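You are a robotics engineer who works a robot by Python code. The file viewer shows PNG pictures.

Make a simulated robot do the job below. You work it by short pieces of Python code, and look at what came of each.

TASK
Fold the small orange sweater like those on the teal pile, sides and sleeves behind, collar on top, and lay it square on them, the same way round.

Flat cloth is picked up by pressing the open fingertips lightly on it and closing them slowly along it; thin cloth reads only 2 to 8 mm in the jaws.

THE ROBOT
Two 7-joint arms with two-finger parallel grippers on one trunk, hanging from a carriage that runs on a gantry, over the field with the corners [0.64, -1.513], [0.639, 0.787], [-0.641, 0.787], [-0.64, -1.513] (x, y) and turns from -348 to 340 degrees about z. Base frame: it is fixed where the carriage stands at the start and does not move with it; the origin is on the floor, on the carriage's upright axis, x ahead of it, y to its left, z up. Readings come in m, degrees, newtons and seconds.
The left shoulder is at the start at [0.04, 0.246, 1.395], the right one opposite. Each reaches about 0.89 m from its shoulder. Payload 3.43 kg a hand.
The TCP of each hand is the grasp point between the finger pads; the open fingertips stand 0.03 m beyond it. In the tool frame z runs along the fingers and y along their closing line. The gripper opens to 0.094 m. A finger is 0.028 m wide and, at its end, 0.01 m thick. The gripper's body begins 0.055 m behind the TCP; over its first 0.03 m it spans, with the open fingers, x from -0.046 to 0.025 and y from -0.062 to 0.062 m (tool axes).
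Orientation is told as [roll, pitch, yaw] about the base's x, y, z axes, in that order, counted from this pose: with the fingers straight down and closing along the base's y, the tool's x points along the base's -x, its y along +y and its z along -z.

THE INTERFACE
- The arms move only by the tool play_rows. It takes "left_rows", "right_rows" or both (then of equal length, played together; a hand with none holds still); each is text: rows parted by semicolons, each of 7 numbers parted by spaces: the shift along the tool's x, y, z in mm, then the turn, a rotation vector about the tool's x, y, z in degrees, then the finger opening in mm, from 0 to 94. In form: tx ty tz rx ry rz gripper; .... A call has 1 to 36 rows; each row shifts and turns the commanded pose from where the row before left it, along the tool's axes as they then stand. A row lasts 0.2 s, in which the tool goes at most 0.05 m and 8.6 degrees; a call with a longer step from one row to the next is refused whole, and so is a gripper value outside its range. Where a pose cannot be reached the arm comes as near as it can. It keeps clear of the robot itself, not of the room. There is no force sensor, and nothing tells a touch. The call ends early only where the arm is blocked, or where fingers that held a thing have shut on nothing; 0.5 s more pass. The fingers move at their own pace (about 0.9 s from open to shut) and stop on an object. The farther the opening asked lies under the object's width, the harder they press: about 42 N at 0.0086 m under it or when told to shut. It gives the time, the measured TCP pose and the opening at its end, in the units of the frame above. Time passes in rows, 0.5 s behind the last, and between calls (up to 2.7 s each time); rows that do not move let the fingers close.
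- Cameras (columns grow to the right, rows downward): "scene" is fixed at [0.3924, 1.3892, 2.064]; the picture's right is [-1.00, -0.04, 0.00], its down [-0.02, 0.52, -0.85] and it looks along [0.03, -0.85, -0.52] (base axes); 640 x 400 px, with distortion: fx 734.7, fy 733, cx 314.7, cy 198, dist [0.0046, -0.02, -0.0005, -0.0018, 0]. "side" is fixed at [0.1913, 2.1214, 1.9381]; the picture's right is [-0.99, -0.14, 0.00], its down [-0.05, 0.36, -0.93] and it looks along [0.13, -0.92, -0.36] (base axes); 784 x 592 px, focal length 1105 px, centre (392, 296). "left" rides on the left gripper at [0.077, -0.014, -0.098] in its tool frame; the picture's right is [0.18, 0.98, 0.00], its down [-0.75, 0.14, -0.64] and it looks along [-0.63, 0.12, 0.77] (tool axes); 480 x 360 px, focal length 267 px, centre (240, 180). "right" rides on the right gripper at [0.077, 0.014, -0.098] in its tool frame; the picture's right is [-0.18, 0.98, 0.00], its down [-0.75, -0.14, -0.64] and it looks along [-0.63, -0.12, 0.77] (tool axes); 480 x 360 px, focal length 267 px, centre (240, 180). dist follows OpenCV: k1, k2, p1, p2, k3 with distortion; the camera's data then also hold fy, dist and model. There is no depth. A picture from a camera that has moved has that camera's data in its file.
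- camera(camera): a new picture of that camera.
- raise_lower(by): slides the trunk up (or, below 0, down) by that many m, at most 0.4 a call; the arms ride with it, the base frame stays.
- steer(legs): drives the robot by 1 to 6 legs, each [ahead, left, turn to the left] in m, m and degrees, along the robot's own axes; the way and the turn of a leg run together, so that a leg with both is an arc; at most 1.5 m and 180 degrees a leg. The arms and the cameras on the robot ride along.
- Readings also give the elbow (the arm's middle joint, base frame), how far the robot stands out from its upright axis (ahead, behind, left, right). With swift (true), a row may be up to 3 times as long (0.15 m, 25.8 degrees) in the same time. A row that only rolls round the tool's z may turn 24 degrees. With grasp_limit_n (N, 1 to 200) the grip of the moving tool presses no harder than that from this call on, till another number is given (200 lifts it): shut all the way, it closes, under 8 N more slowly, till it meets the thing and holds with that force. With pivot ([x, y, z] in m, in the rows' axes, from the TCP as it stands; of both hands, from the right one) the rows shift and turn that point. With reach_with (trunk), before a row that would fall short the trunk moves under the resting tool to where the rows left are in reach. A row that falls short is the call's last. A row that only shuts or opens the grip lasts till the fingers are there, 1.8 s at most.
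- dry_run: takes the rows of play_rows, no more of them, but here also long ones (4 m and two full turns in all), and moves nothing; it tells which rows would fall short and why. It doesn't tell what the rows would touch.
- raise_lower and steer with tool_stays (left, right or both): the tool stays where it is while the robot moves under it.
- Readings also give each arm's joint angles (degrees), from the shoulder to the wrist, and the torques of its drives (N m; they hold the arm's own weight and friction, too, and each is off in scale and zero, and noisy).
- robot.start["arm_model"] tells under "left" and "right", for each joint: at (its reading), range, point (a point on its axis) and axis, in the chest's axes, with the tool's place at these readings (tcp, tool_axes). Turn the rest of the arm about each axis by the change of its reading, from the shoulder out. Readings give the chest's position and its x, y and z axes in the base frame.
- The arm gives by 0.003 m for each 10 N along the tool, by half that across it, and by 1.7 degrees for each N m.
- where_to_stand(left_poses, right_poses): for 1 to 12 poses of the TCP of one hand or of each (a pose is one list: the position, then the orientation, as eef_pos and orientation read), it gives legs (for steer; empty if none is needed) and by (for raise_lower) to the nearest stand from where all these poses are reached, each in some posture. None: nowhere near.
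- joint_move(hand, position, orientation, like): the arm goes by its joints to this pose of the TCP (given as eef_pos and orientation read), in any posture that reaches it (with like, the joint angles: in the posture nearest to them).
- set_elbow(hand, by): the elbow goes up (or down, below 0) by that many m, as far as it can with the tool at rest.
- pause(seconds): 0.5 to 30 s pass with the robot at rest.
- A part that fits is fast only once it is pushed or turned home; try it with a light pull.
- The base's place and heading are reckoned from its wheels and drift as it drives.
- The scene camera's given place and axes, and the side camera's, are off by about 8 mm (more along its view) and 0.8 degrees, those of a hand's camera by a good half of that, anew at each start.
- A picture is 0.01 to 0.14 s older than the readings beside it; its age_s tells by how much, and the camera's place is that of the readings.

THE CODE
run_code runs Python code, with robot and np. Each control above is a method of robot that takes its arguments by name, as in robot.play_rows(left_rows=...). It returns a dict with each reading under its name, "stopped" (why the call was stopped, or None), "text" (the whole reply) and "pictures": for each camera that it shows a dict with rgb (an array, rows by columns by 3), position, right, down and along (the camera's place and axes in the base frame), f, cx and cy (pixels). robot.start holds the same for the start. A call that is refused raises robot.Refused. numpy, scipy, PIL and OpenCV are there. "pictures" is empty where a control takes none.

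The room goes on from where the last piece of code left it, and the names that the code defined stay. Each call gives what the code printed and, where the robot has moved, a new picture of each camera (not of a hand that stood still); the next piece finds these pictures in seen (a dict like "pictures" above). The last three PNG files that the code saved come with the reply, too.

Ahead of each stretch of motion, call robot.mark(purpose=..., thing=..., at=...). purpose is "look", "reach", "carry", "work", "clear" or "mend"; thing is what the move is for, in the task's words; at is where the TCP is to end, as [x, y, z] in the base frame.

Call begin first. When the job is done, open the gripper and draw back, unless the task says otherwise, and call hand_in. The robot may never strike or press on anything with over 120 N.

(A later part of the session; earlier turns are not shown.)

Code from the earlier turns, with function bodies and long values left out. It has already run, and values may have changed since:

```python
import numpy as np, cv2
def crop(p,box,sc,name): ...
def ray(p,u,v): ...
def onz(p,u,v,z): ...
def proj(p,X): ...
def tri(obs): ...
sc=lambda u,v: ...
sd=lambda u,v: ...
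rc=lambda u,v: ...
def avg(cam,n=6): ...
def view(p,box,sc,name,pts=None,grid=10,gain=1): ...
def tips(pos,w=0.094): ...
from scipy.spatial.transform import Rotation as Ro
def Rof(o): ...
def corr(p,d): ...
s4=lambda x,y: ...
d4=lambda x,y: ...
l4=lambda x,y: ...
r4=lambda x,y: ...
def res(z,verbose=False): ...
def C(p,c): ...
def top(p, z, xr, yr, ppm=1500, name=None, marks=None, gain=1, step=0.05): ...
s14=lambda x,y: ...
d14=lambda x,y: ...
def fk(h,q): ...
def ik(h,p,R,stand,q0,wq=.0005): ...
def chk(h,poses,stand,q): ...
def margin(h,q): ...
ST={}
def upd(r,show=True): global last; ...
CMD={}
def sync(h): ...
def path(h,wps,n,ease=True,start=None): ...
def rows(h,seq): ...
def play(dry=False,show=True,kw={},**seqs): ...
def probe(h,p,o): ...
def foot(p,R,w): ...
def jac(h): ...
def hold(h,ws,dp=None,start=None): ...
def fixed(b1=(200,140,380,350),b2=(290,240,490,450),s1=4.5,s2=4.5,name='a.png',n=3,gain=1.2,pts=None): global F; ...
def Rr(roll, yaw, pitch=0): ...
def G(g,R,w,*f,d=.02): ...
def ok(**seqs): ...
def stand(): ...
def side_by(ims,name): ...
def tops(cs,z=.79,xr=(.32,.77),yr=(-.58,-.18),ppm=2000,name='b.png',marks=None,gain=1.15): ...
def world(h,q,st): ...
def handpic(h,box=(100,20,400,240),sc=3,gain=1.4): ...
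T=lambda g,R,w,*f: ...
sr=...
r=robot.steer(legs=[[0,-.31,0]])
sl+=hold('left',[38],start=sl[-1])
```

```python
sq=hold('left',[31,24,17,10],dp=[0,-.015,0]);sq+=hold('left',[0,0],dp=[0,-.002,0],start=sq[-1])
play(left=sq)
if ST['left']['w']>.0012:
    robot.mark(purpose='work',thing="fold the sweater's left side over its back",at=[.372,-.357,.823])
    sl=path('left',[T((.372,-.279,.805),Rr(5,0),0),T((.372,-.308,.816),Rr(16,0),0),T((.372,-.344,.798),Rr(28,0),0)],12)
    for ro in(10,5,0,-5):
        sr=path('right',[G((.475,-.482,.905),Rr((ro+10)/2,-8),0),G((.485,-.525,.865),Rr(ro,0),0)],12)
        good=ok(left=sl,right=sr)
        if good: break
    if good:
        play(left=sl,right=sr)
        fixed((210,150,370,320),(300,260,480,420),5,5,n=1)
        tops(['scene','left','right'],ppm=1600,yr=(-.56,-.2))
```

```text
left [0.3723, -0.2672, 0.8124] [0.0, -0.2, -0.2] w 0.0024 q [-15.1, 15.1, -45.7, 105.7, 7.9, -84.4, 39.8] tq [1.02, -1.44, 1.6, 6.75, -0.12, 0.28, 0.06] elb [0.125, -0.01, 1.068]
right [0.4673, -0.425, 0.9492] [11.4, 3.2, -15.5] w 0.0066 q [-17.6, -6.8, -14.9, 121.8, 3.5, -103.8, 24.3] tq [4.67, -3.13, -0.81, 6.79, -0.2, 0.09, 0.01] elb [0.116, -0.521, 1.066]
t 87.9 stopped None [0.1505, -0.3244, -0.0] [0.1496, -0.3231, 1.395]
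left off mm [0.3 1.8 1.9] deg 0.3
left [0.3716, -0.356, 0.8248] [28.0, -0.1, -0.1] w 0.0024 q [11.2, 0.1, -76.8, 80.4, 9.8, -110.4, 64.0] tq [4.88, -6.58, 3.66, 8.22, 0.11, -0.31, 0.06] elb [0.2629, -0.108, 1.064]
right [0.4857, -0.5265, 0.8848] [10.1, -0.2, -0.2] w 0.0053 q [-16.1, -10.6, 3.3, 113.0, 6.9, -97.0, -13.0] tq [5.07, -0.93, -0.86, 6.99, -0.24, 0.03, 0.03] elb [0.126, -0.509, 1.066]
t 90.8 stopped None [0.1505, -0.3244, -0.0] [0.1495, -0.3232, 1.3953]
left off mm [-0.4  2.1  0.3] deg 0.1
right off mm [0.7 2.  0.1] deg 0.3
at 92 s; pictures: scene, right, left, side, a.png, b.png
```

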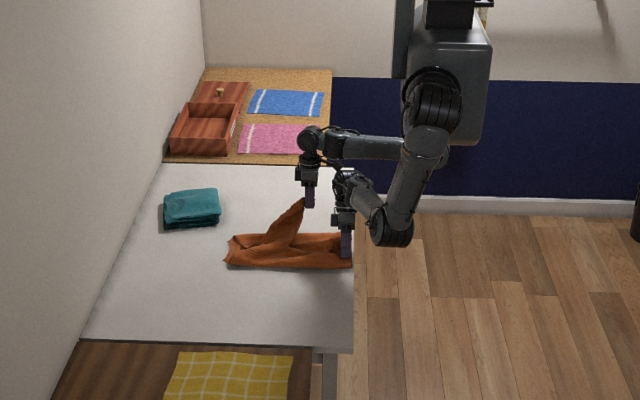

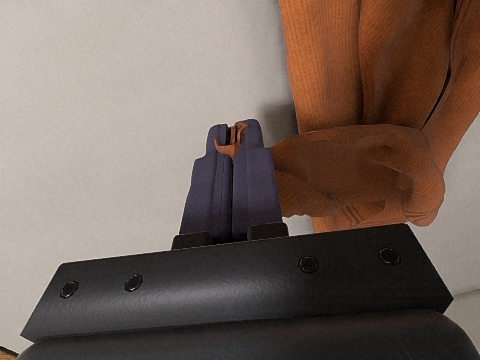

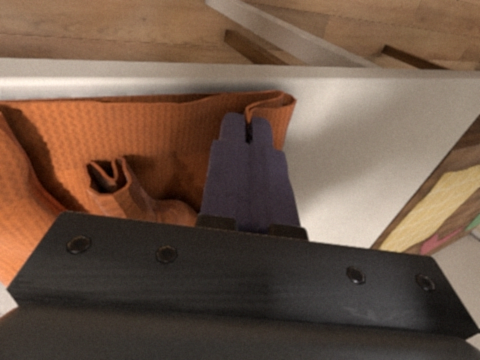

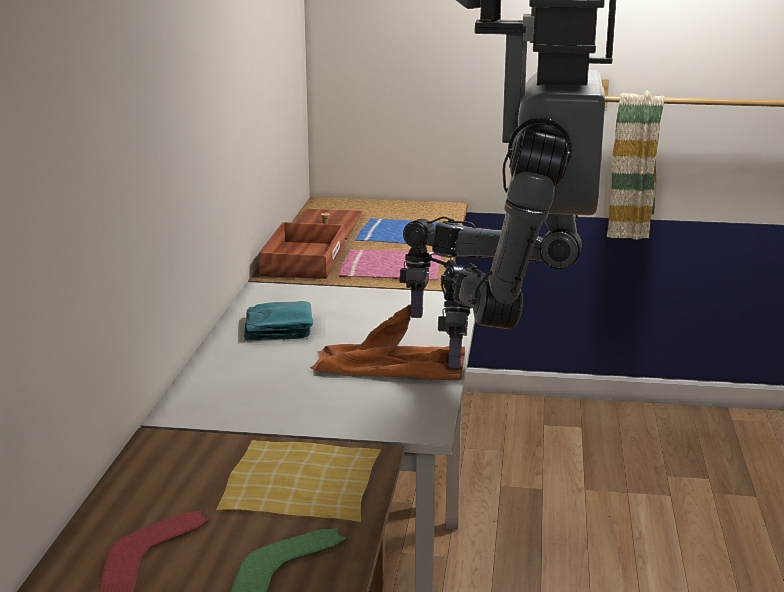

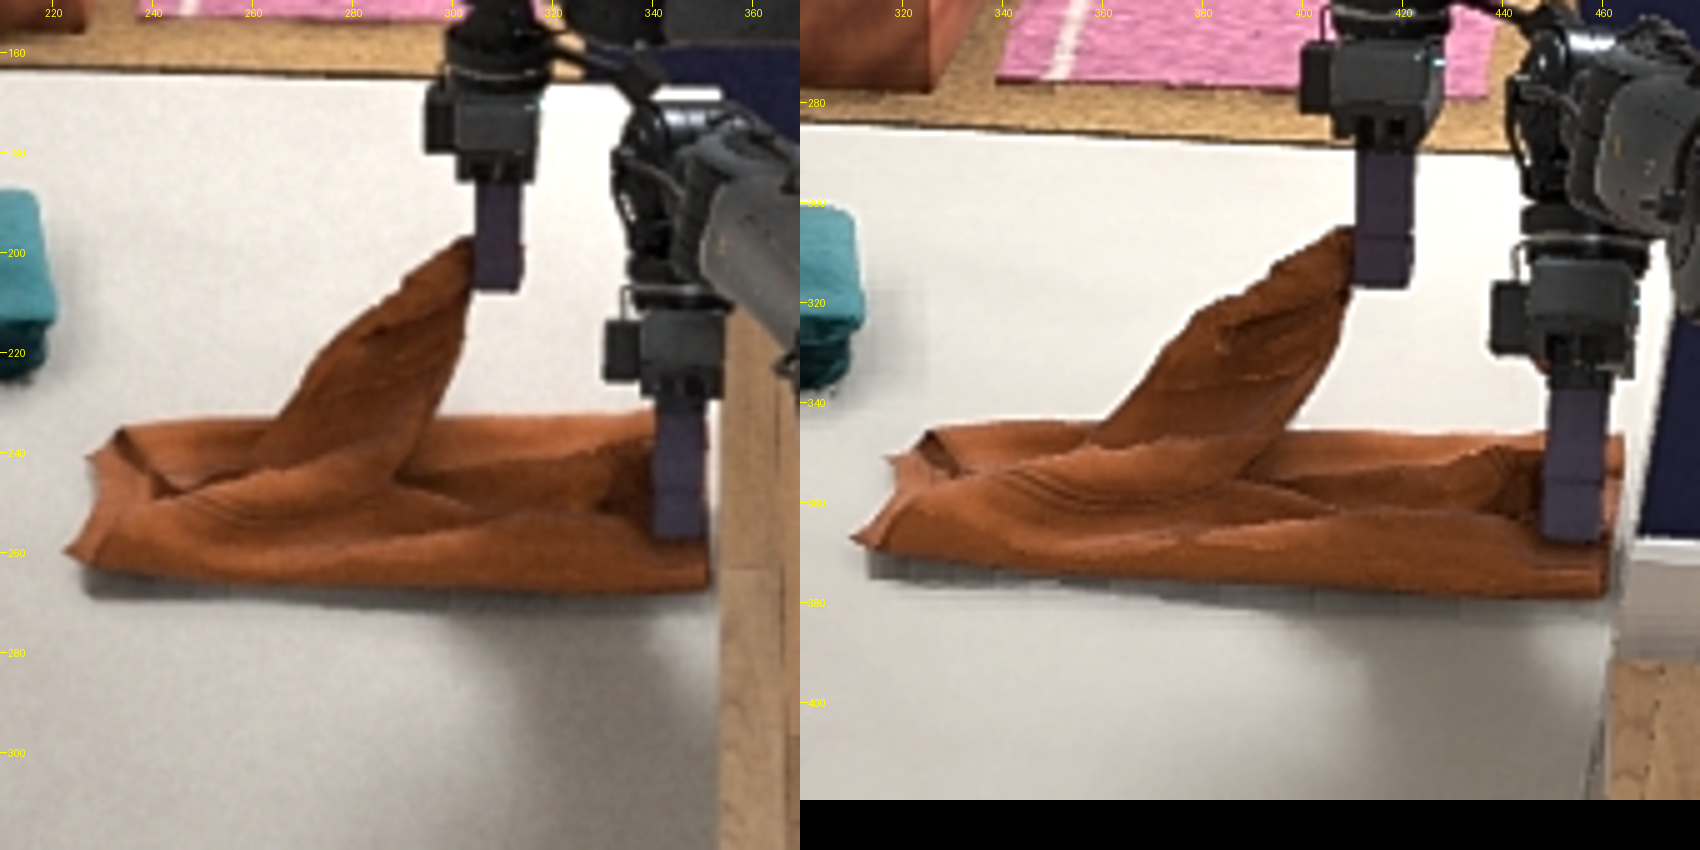

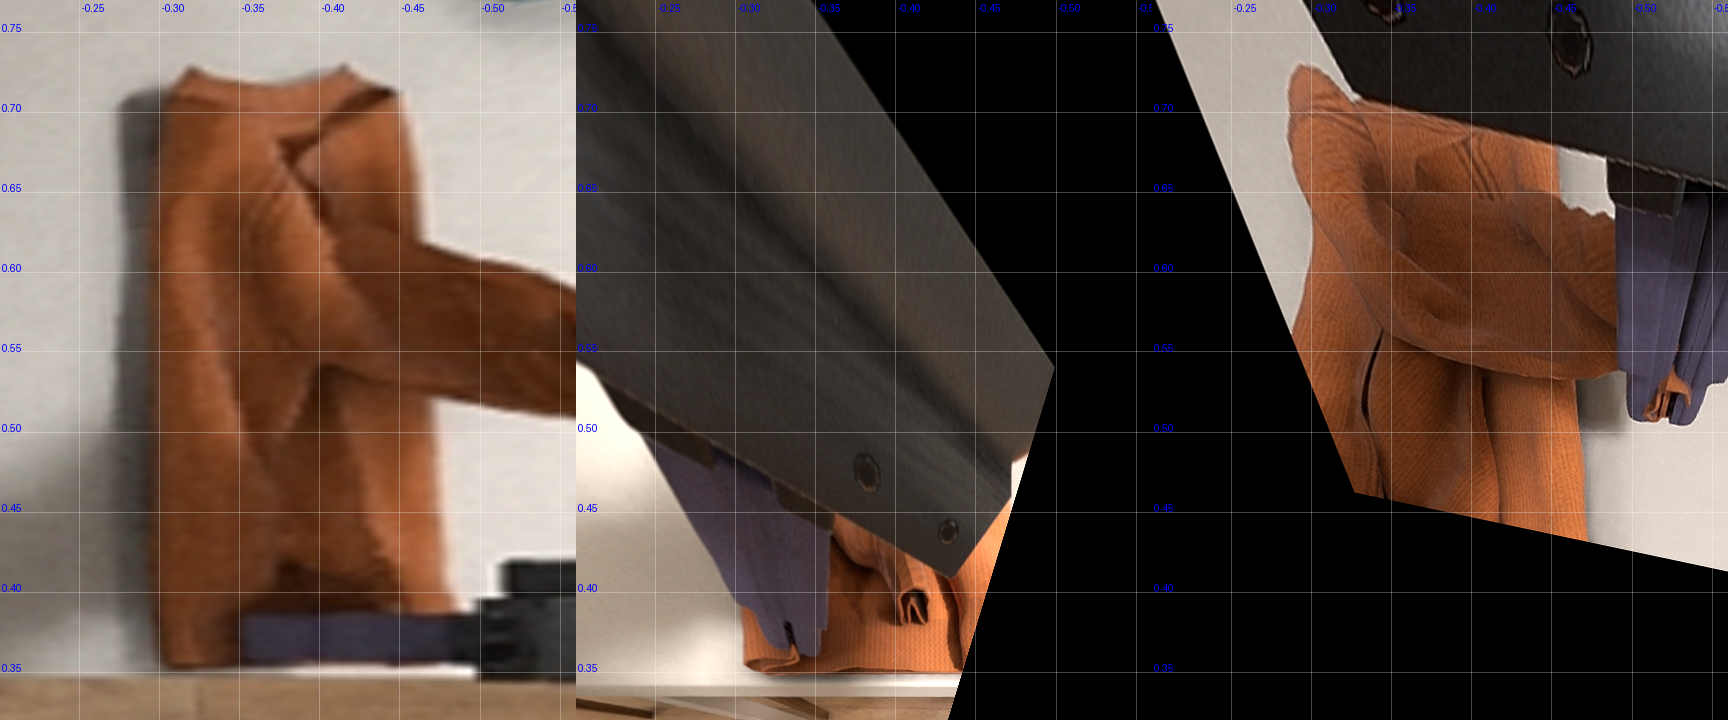

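```python
robot.mark(purpose='clear',thing="the sweater's left hem corner",at=[.42,-.17,.93])
sl=hold('left',[22,22],dp=[0,0,.002])
sl+=path('left',[T((.370,-.362,.808),Rr(20,0),22),T((.372,-.358,.848),Rr(12,0),22),((.385,-.27,.915),(0,0,0),35),((.43,-.17,.93),(0,0,0),45)],13,start=sl[-1])
if ok(left=sl):
    play(left=sl)
    robot.mark(purpose='work',thing="fold the left sleeve down along the sweater's back",at=[.40,-.365,.83])
    sr=path('right',[G((.462,-.48,.905),Rr(0,-5),0),G((.43,-.41,.895),Rr(0,-10),0),G((.405,-.366,.84),Rr(0,-12),0)],13)
    if ok(right=sr): play(right=sr)
    fixed((210,170,370,320),(300,280,480,420),5,5,n=1)
    tops(['scene','left','right'],ppm=1600,yr=(-.56,-.2))
```

```text
left [0.4292, -0.1685, 0.9302] [0.0, 0.0, -0.2] w 0.0441 q [-18.7, 14.1, -26.5, 125.5, 16.3, -103.1, 13.8] tq [3.22, 0.12, 1.85, 8.79, -0.03, 0.04, 0.14] elb [0.111, -0.008, 1.072]
right [0.485, -0.5263, 0.885] [10.1, -0.2, 0.2] w 0.0053 q [-16.1, -10.5, 3.3, 113.1, 6.7, -97.2, -13.2] tq [5.17, -0.78, -0.66, 6.81, -0.13, 0.04, 0.03] elb [0.126, -0.509, 1.066]
t 96.3 stopped None [0.1505, -0.3244, -0.0] [0.1495, -0.3232, 1.3952]
left off mm [-0.8  1.5  0.2] deg 0.2
left [0.4297, -0.1685, 0.9304] [0.1, 0.0, -0.2] w 0.0441 q [-18.6, 14.2, -26.6, 125.5, 16.3, -103.1, 13.9] tq [2.16, -0.44, 2.25, 8.67, -0.03, 0.04, 0.11] elb [0.112, -0.007, 1.072]
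right [0.405, -0.3643, 0.8604] [0.1, -0.1, -12.0] w 0.0053 q [-10.5, 12.2, -46.3, 109.3, 11.5, -93.2, 47.8] tq [3.9, -3.0, 1.1, 6.7, -0.08, 0.06, -0.04] elb [0.148, -0.619, 1.061]
t 99.4 stopped None [0.1505, -0.3244, -0.0] [0.1495, -0.3234, 1.3952]
right off mm [0.  1.7 0.4] deg 0.1
at 101 s; pictures: scene, right, left, side, a.png, b.png
```

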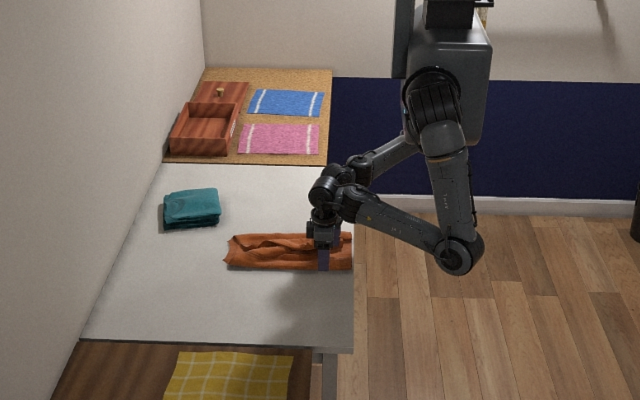

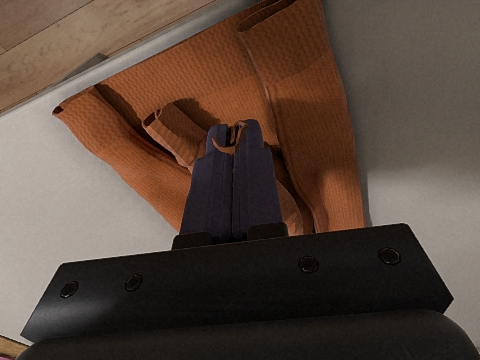

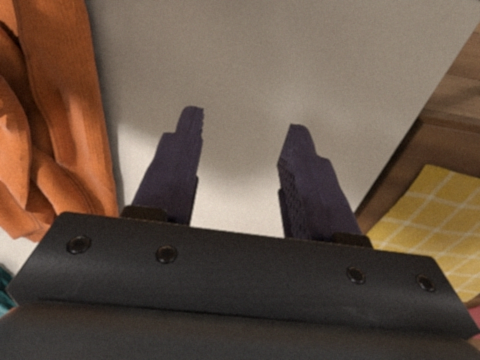

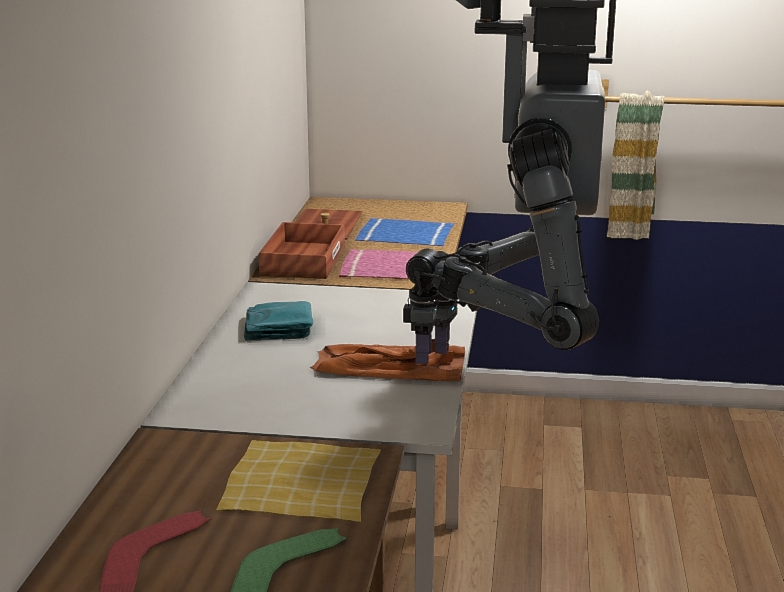

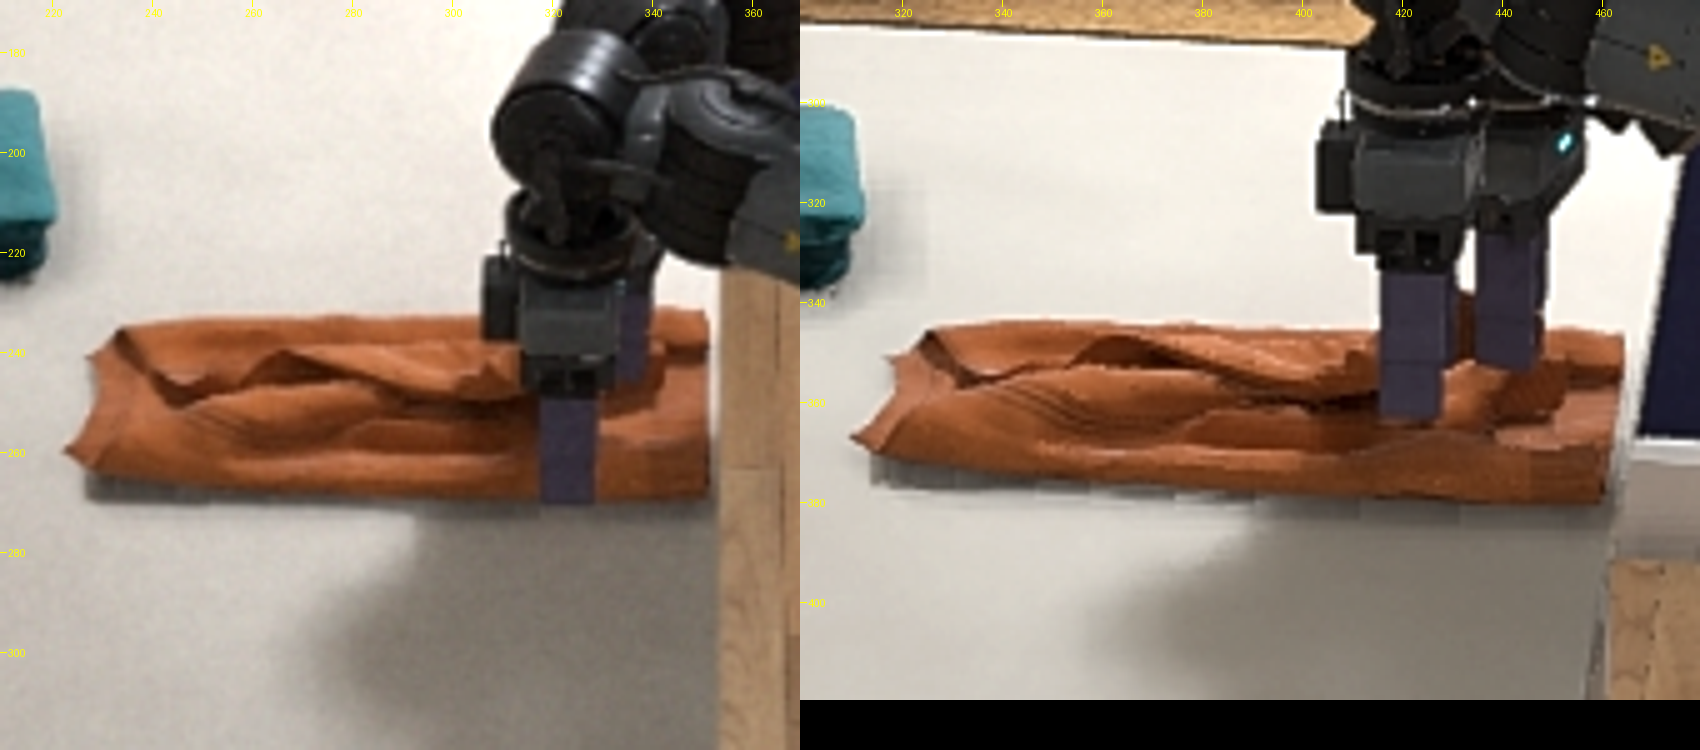

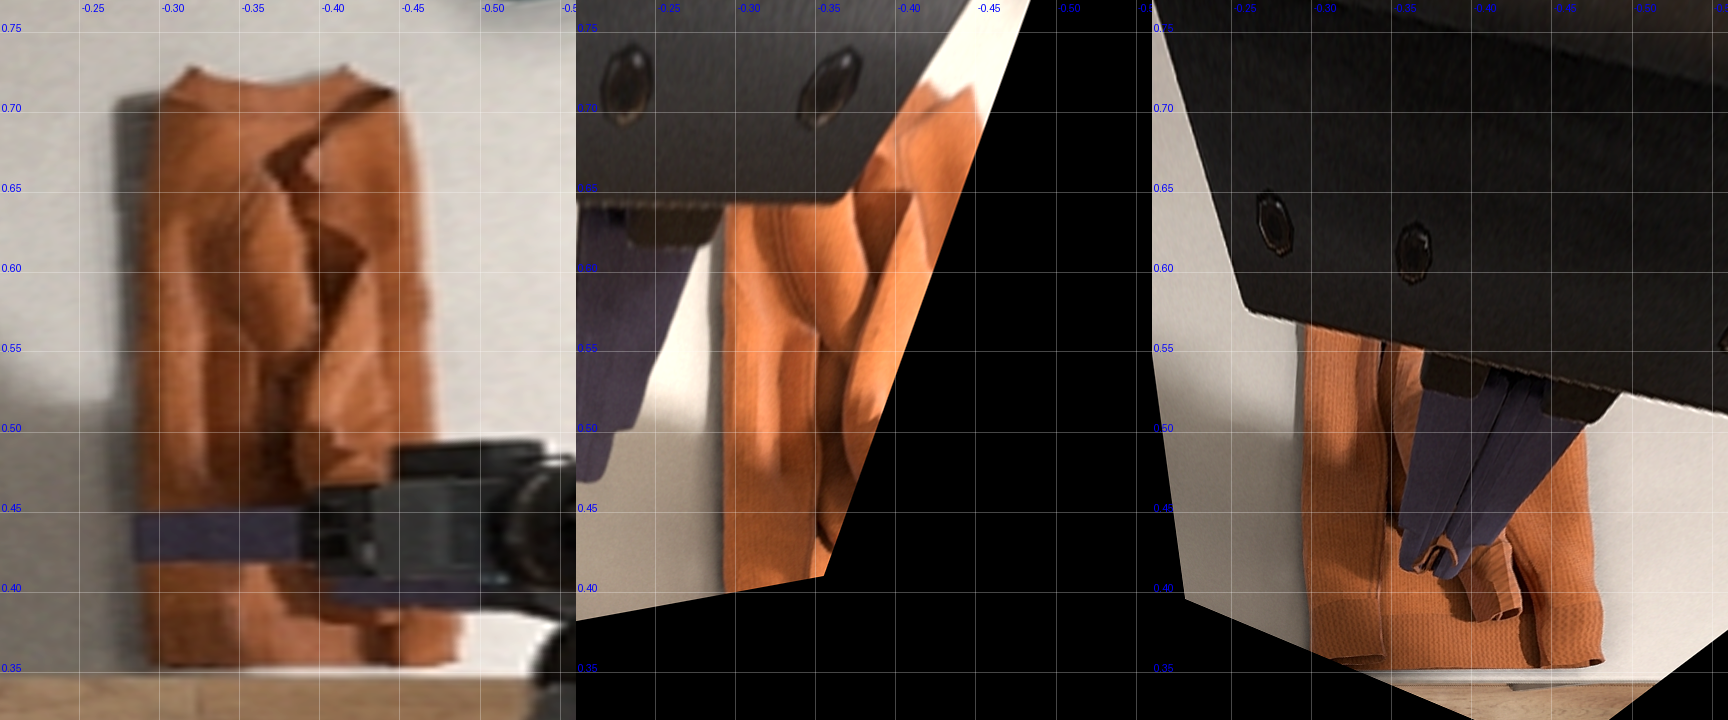

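```python
sr=path('right',[G((.397,-.362,.805),Rr(0,-10),0)],4)
play(right=sr,show=False)
robot.mark(purpose='clear',thing="the sweater's left cuff",at=[.47,-.44,.96])
sr=hold('right',[18,30,34],dp=[0,0,.004])
sr+=path('right',[((.397,-.364,.88),(0,0,-9),34),((.42,-.395,.935),(0,0,-5),40),((.47,-.44,.96),(0,0,0),45)],9,start=sr[-1])
if ok(right=sr):
    play(right=sr)
    fixed((210,170,370,320),(300,280,480,420),5,5,n=1)
    tops(['scene','left','right'],ppm=1600,yr=(-.56,-.2))
```

```text
right off mm [ 0.6  1.6 -0.2] deg 0.1
left [0.4296, -0.1685, 0.9303] [0.1, 0.0, -0.2] w 0.0441 q [-18.6, 14.2, -26.6, 125.5, 16.3, -103.1, 13.9] tq [2.51, -0.12, 2.55, 9.04, -0.07, 0.05, 0.12] elb [0.112, -0.007, 1.072]
right [0.4699, -0.4384, 0.96] [0.4, 0.1, -0.2] w 0.0458 q [-9.3, 8.2, -28.5, 121.7, 9.1, -109.8, 20.9] tq [6.44, -0.86, 1.1, 6.78, -0.06, 0.15, 0.04] elb [0.161, -0.603, 1.058]
t 108.5 stopped None [0.1505, -0.3244, -0.0] [0.1495, -0.3233, 1.3952]
right off mm [-0.1  1.6  0. ] deg 0.5
at 109 s; pictures: scene, right, side, a.png, b.png
```

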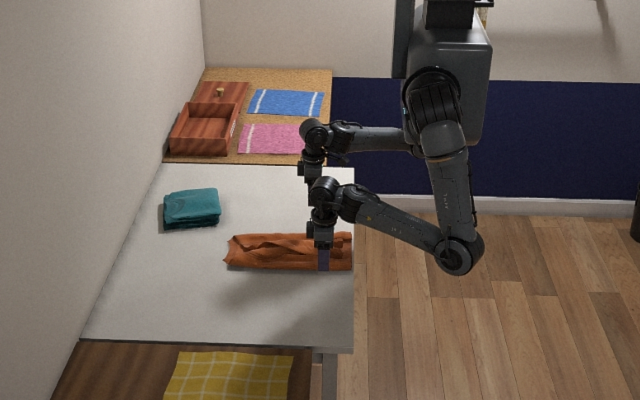

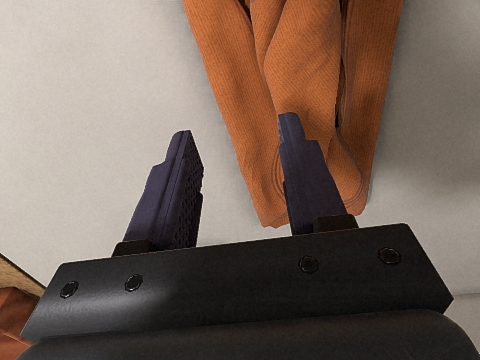

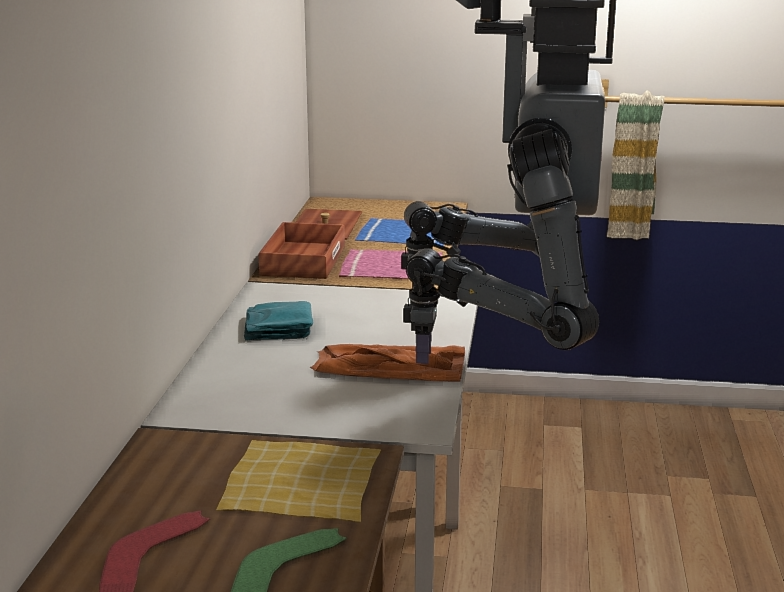

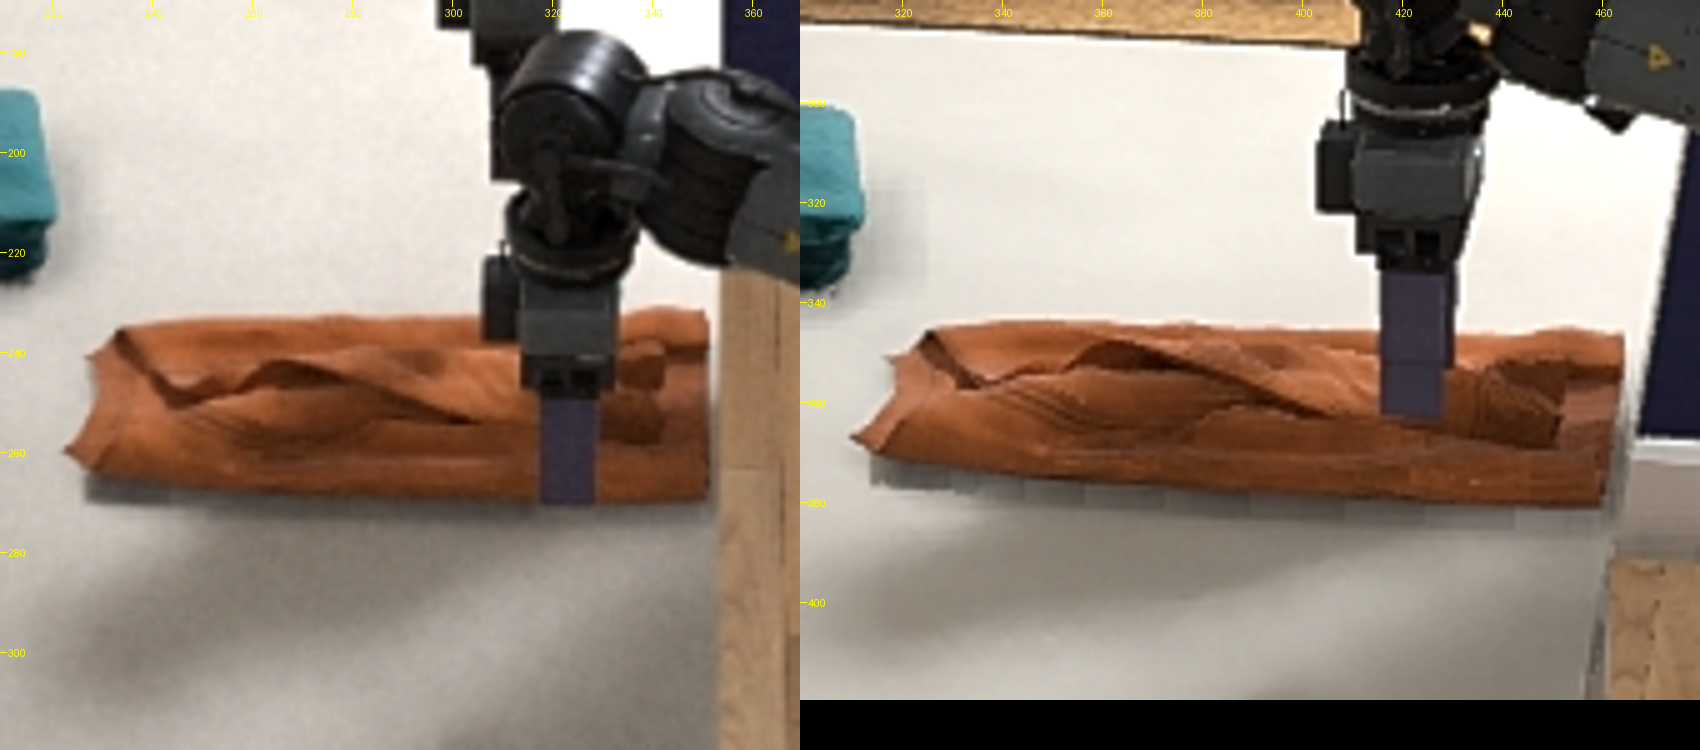

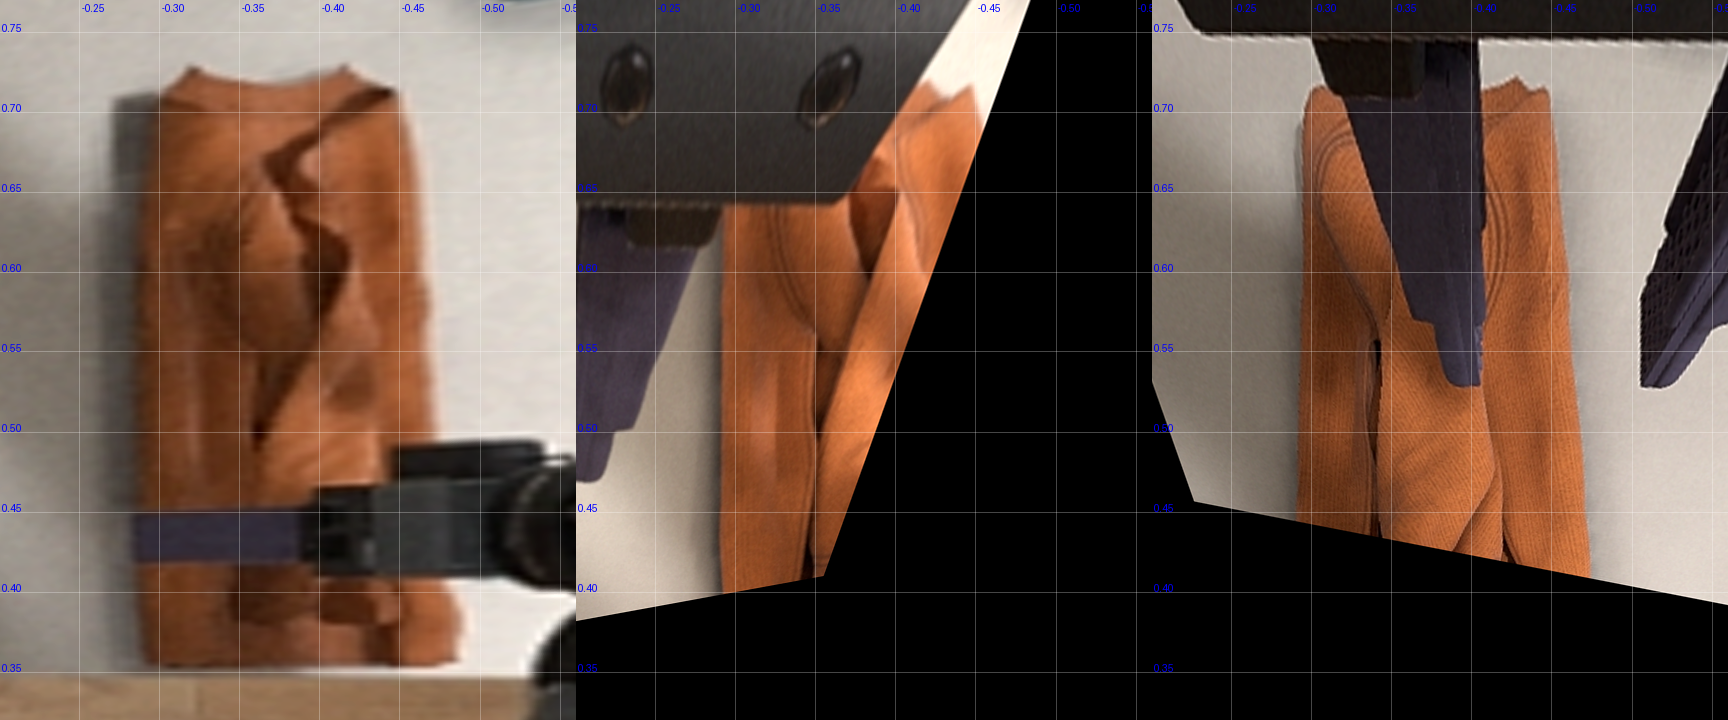

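```python
# pitch>0 about base y: fingers point toward -x
print(Rr(0,-90,8)[:,2].round(2),Rr(0,-90,8)[:,0].round(2),Rr(0,-90,8)[:,1].round(2))
def chain(h,poses,st,q):
    for p,R in poses:
        q,e,er,pts=ik(h,p,R,st,q);print('  ',h,np.round(p,3),'err %.3f'%e,q.round(0),'elb',pts[3].round(2),'wr',pts[5].round(2))
    return q
for st in[(.25,-.372,0,1.395),(.17,-.372,0,1.35),(.05,-.372,0,1.395)]:
    print(st)
    chain('left',[T(g,Rr(0,-90,pt),0)[:2] for g,pt in[((.70,-.308,.783),8),((.66,-.308,.89),-10),((.54,-.312,.93),-25),((.43,-.318,.89),-35),((.395,-.32,.81),-50)]],st,ST['left']['q'])
```

```text
[-0.14  0.   -0.99] [-0.  1.  0.] [ 0.99  0.   -0.14]
(0.25, -0.372, 0, 1.395)
   left [ 0.704 -0.308  0.813] err 0.000 [ 19.  -6. -14.  61. -43. -88. -32.] elb [ 0.43 -0.17  1.09] wr [ 0.73 -0.31  1.  ]
   left [ 0.655 -0.308  0.92 ] err 0.000 [  0.   2. -25. 104. -27. -95. -38.] elb [ 0.32 -0.13  1.06] wr [ 0.62 -0.31  1.11]
   left [ 0.527 -0.312  0.957] err 0.000 [  7.  31. -61. 128. -31. -93.   6.] elb [0.34 0.02 1.09] wr [ 0.45 -0.31  1.13]
   left [ 0.413 -0.318  0.915] err 0.000 [  33.   25. -111.  124.  -42. -105.   60.] elb [ 0.46 -0.01  1.12] wr [ 0.3  -0.32  1.07]
   left [ 0.372 -0.32   0.829] err 0.000 [  33.    6. -133.   99.  -46. -114.   89.] elb [ 0.46 -0.11  1.1 ] wr [ 0.23 -0.32  0.95]
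(0.17, -0.372, 0, 1.35)
   left [ 0.704 -0.308  0.813] err 0.000 [ 35.  -7. -12.  44. -47. -86. -30.] elb [ 0.43 -0.18  1.09] wr [ 0.73 -0.31  1.  ]
   left [ 0.655 -0.308  0.92 ] err 0.000 [ 11.  -4. -21.  96. -18. -99. -51.] elb [ 0.31 -0.16  1.03] wr [ 0.62 -0.31  1.11]
   left [ 0.527 -0.312  0.957] err 0.000 [  4.  21. -46. 126. -15. -97. -26.] elb [ 0.25 -0.03  1.03] wr [ 0.45 -0.31  1.13]
   left [ 0.413 -0.318  0.915] err 0.000 [ 32.  32. -94. 129. -35. -99.  38.] elb [0.37 0.03 1.09] wr [ 0.3  -0.32  1.07]
   left [ 0.372 -0.32   0.829] err 0.000 [  43.   13. -126.  110.  -45. -109.   80.] elb [ 0.42 -0.07  1.09] wr [ 0.23 -0.32  0.95]
(0.05, -0.372, 0, 1.395)
   left [ 0.704 -0.308  0.813] err 0.043 [ 52. -13.  -7.  10.  -0. -61. -75.] elb [ 0.37 -0.21  1.22] wr [ 0.66 -0.29  1.03]
   left [ 0.655 -0.308  0.92 ] err 0.000 [ 32.  -5. -19.  60. -24. -82. -46.] elb [ 0.3  -0.16  1.13] wr [ 0.62 -0.31  1.11]
   left [ 0.527 -0.312  0.957] err 0.000 [ 12.  12. -37. 103. -20. -85. -32.] elb [ 0.18 -0.07  1.07] wr [ 0.45 -0.31  1.13]
   left [ 0.413 -0.318  0.915] err 0.000 [ 37.  33. -94. 114.   4. -81.  -0.] elb [0.27 0.03 1.15] wr [ 0.3  -0.32  1.07]
   left [ 0.372 -0.32   0.829] err 0.000 [  49.    8. -147.   91.   73.  -82.  -16.] elb [ 0.33 -0.1   1.15] wr [ 0.23 -0.32  0.95]
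at 109 s; pictures: none, as the robot has not moved
```

```python
robot.mark(purpose='reach',thing="the orange sweater's two shoulders",at=[.715,-.372,.813])
r=robot.steer(legs=[[.11,-.049,0]]);upd(r);sync('left');sync('right')
sl=path('left',[((.64,-.27,.915),Rr(0,-55,4),55),T((.714,-.308,.83),Rr(0,-90,8),60)],15)
sr=path('right',[((.66,-.465,.925),Rr(0,55,4),55),T((.714,-.436,.83),Rr(0,90,8),60)],15)
dl=path('left',[T((.714,-.308,.783),Rr(0,-90,8),60)],4,start=sl[-1]);dr=path('right',[T((.714,-.436,.783),Rr(0,90,8),60)],4,start=sr[-1])
print(ok(left=sl+dl,right=sr+dr))
```

```text
left [0.5365, -0.2174, 0.9304] [0.1, 0.0, -0.3] w 0.0441 q [-18.6, 14.2, -26.6, 125.5, 16.3, -103.1, 13.9] tq [2.57, -0.37, 2.65, 8.87, 0.0, 0.06, 0.05] elb [0.218, -0.055, 1.072]
right [0.5757, -0.4875, 0.96] [0.2, -0.1, 0.1] w 0.0458 q [-9.4, 8.4, -28.6, 121.8, 8.9, -109.6, 20.7] tq [6.14, -1.13, 1.48, 6.65, 0.0, 0.01, -0.04] elb [0.266, -0.652, 1.058]
t 110.0 stopped None [0.2569, -0.3691, -0.2] [0.2558, -0.3715, 1.3952]
left hand would fall short: row 4, 5, 6, 7, 8, 9, 10, 11, 12, 13, 14 (row 4: the arm would meet the robot's body; short by 0.013 m and 6.0 degrees; another posture of the arm reaches the last pose; with reach_with the robot looks for a place from which the rows are in reach)
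right hand would fall short: row 3, 4, 5, 6, 7, 8, 9, 10, 11, 12, 13, 14 (row 3: the arm would meet the robot's body; short by 0.007 m and 5.0 degrees; another posture of the arm reaches the last pose; with reach_with the robot looks for a place from which the rows are in reach)
False
at 110 s; pictures: scene, right, left, side
```

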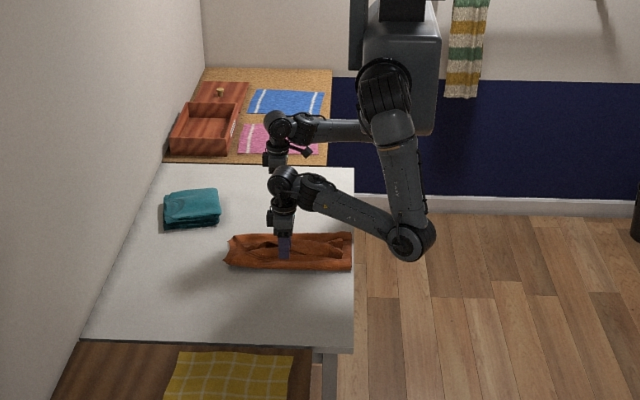

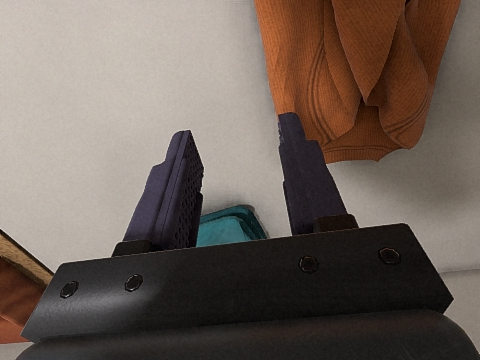

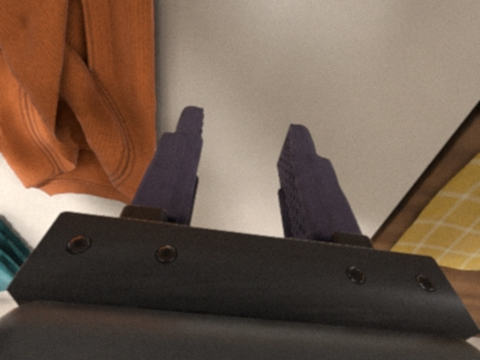

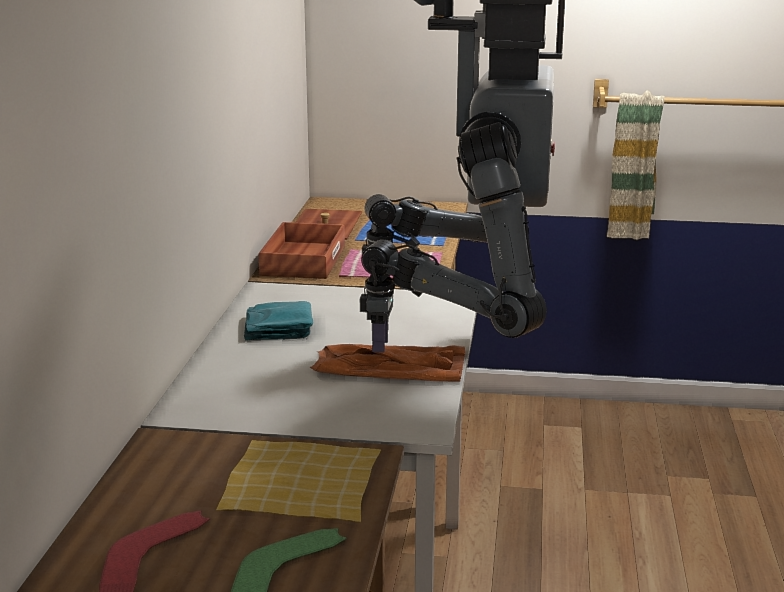

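```python
side_by([top(C(seen[c],c),.788,(.60,.78),(-.50,-.25),ppm=3400,gain=1.2,step=.02) for c in('left','right')],'a.png')
def approach(f,pt):
    sl=path('left',[((.64,-.26,.905),Rr(0,-8,pt),52,.35),((.69,-.285,.885),Rr(0,-50,pt/2),58,.68),T((.714,-.308,.83),Rr(0,-90,8),60,1)],f)
    sr=path('right',[((.665,-.475,.91),Rr(0,8,pt),52,.35),((.70,-.455,.885),Rr(0,50,pt/2),58,.68),T((.714,-.436,.83),Rr(0,90,8),60,1)],f)
    return sl,sr
for pt in(0,-8,-15):
    sl,sr=approach(20,pt)
    dl=path('left',[T((.714,-.308,.783),Rr(0,-90,8),60)],4,start=sl[-1]);dr=path('right',[T((.714,-.436,.783),Rr(0,90,8),60)],4,start=sr[-1])
    ul=path('left',[T((.69,-.308,.85),Rr(0,-90,-8),0),T((.65,-.311,.895),Rr(0,-90,-25),0)],8,start=dl[-1]);ur=path('right',[T((.69,-.436,.85),Rr(0,90,-8),0),T((.65,-.439,.895),Rr(0,90,-25),0)],8,start=dr[-1])
    print(pt,ok(left=sl+dl+ul,right=sr+dr+ur))
```

```text
0 True
-8 True
-15 True
at 110 s; pictures: scene, side, a.png
```

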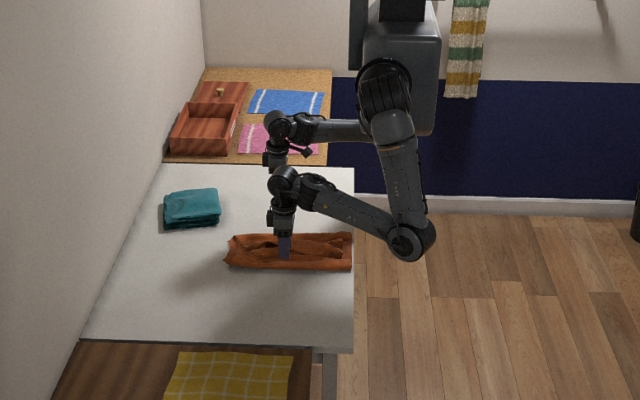

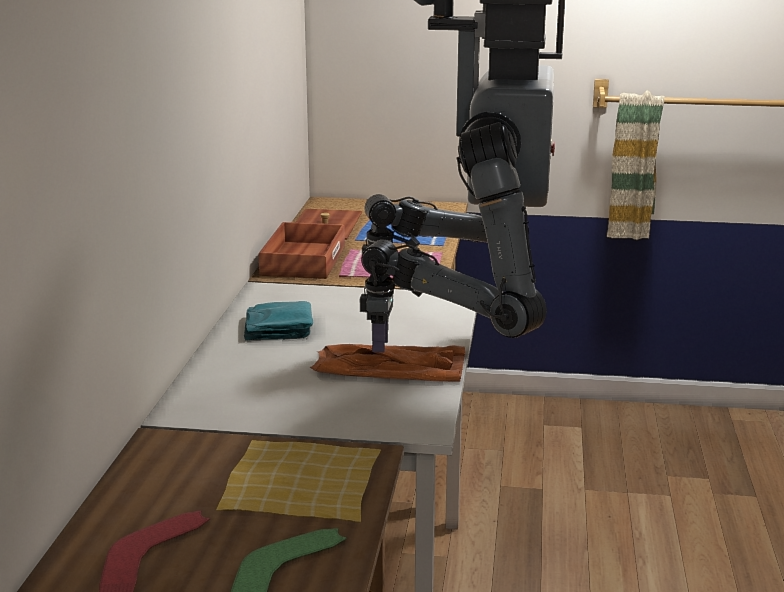

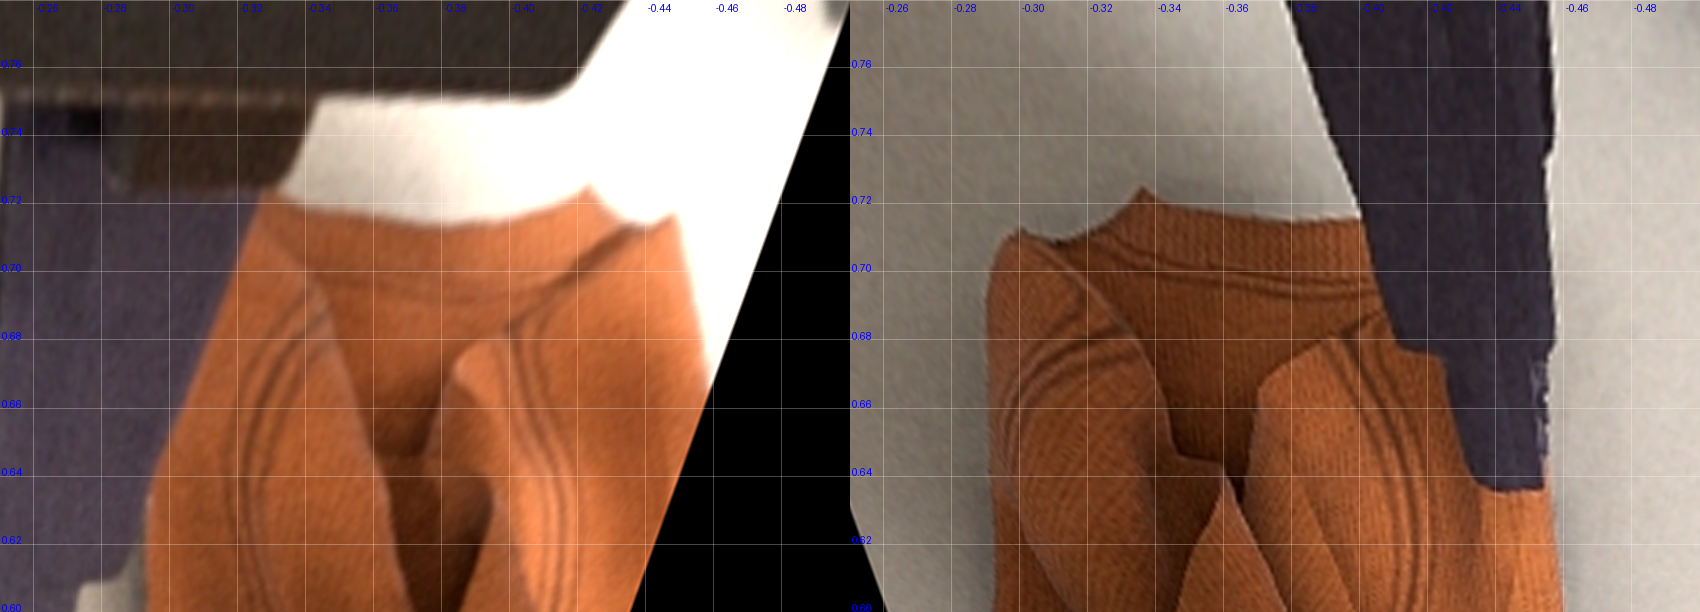

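```python
YL,YR=-.312,-.438
sl=path('left',[((.64,-.26,.905),Rr(0,-8,0),50,.35),((.688,-.287,.885),Rr(0,-50,2),54,.68),T((.709,YL,.825),Rr(0,-90,8),54,1)],19)
sr=path('right',[((.665,-.475,.91),Rr(0,8,0),50,.35),((.697,-.456,.885),Rr(0,50,2),54,.68),T((.709,YR,.825),Rr(0,90,8),54,1)],19)
if ok(left=sl,right=sr):
    play(left=sl,right=sr)
    mk=foot(*T((.709,YL,.785),Rr(0,-90,8),0)[:2],.054)+foot(*T((.709,YR,.785),Rr(0,90,8),0)[:2],.054)
    side_by([top(C(avg(c,1),c),.787,(.62,.78),(-.50,-.25),ppm=3400,gain=1.2,step=.02,marks=mk) for c in('left','right')],'a.png')
```

```text
Traceback (most recent call last):
  File "code42", line 6, in <module>
    play(left=sl,right=sr)
    ~~~~^^^^^^^^^^^^^^^^^^
  File "code12", line 31, in play
    r=robot.play_rows(**a,**kw);upd(r,show)
Refused: row 10 steps farther than a row can; nothing moved
at 110 s; pictures: scene, side
```

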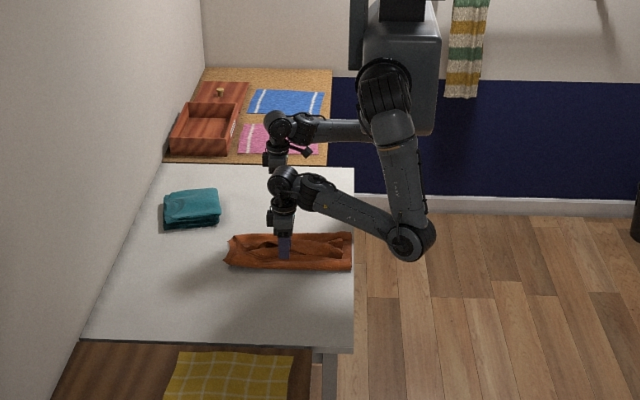

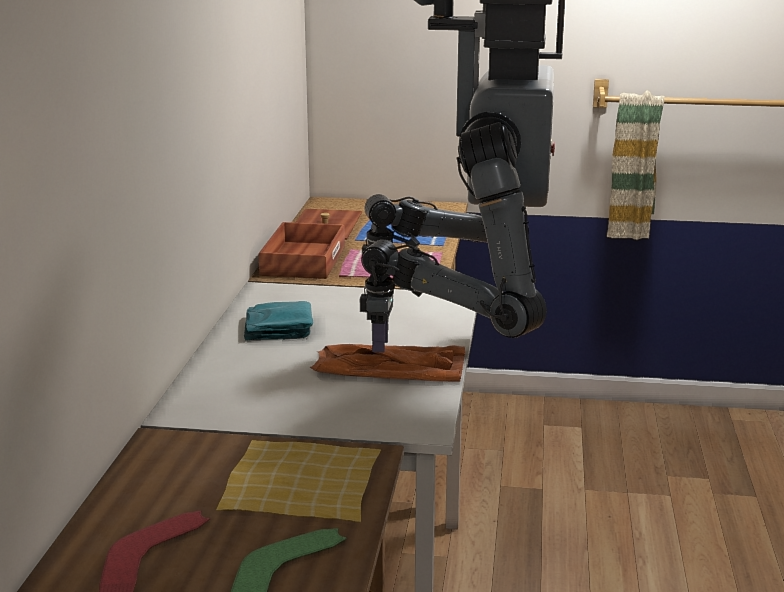

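```python
def maxstep(h,seq):
    c=CMD[h];m=[0,0]
    for s in seq:
        m=[max(m[0],np.linalg.norm(s['p']-c['p'])),max(m[1],np.degrees(Ro.from_matrix(c['R'].T@s['R']).magnitude()))];c=s
    return m
def auto(h,wps,n,start=None):
    old=CMD[h]
    if start: CMD[h]=start
    while True:
        s=path(h,wps,n);m=maxstep(h,s)
        if m[0]<.048 and m[1]<8.4: break
        n+=1
    CMD[h]=old;return s
wl=[((.64,-.26,.905),Rr(0,-8,0),50,.28),((.688,-.287,.885),Rr(0,-50,2),54,.66),T((.709,YL,.825),Rr(0,-90,8),54,1)]
wr=[((.665,-.475,.91),Rr(0,8,0),50,.28),((.697,-.456,.885),Rr(0,50,2),54,.66),T((.709,YR,.825),Rr(0,90,8),54,1)]
n=max(len(auto('left',wl,19)),len(auto('right',wr,19)));print(n)
sl,sr=path('left',wl,n),path('right',wr,n)
if ok(left=sl,right=sr):
    play(left=sl,right=sr)
    mk=foot(*T((.709,YL,.785),Rr(0,-90,8),0)[:2],.054)+foot(*T((.709,YR,.785),Rr(0,90,8),0)[:2],.054)
    side_by([top(C(avg(c,1),c),.787,(.62,.78),(-.50,-.25),ppm=3400,gain=1.2,step=.02,marks=mk) for c in('left','right')],'a.png')
```

```text
23
left [0.7125, -0.3122, 0.8544] [-8.2, 0.0, -90.1] w 0.0532 q [14.0, -8.8, -13.3, 73.0, -23.2, -97.2, -51.1] tq [10.87, -4.15, 0.76, 9.26, -0.02, -0.05, 0.09] elb [0.408, -0.185, 1.079]
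right [0.7132, -0.438, 0.8544] [8.0, -0.1, 90.1] w 0.0522 q [14.7, -8.9, -11.8, 72.1, -29.2, -97.0, -47.1] tq [13.81, -4.9, 0.47, 6.88, -0.17, -0.11, 0.05] elb [0.409, -0.56, 1.08]
t 115.0 stopped None [0.2573, -0.3693, -0.2] [0.2558, -0.3716, 1.3952]
left off mm [-0.7 -0.2 -0.3] deg 0.2
right off mm [ 0.  -0.  -0.3] deg 0.1
at 115 s; pictures: scene, right, left, side, a.png
```

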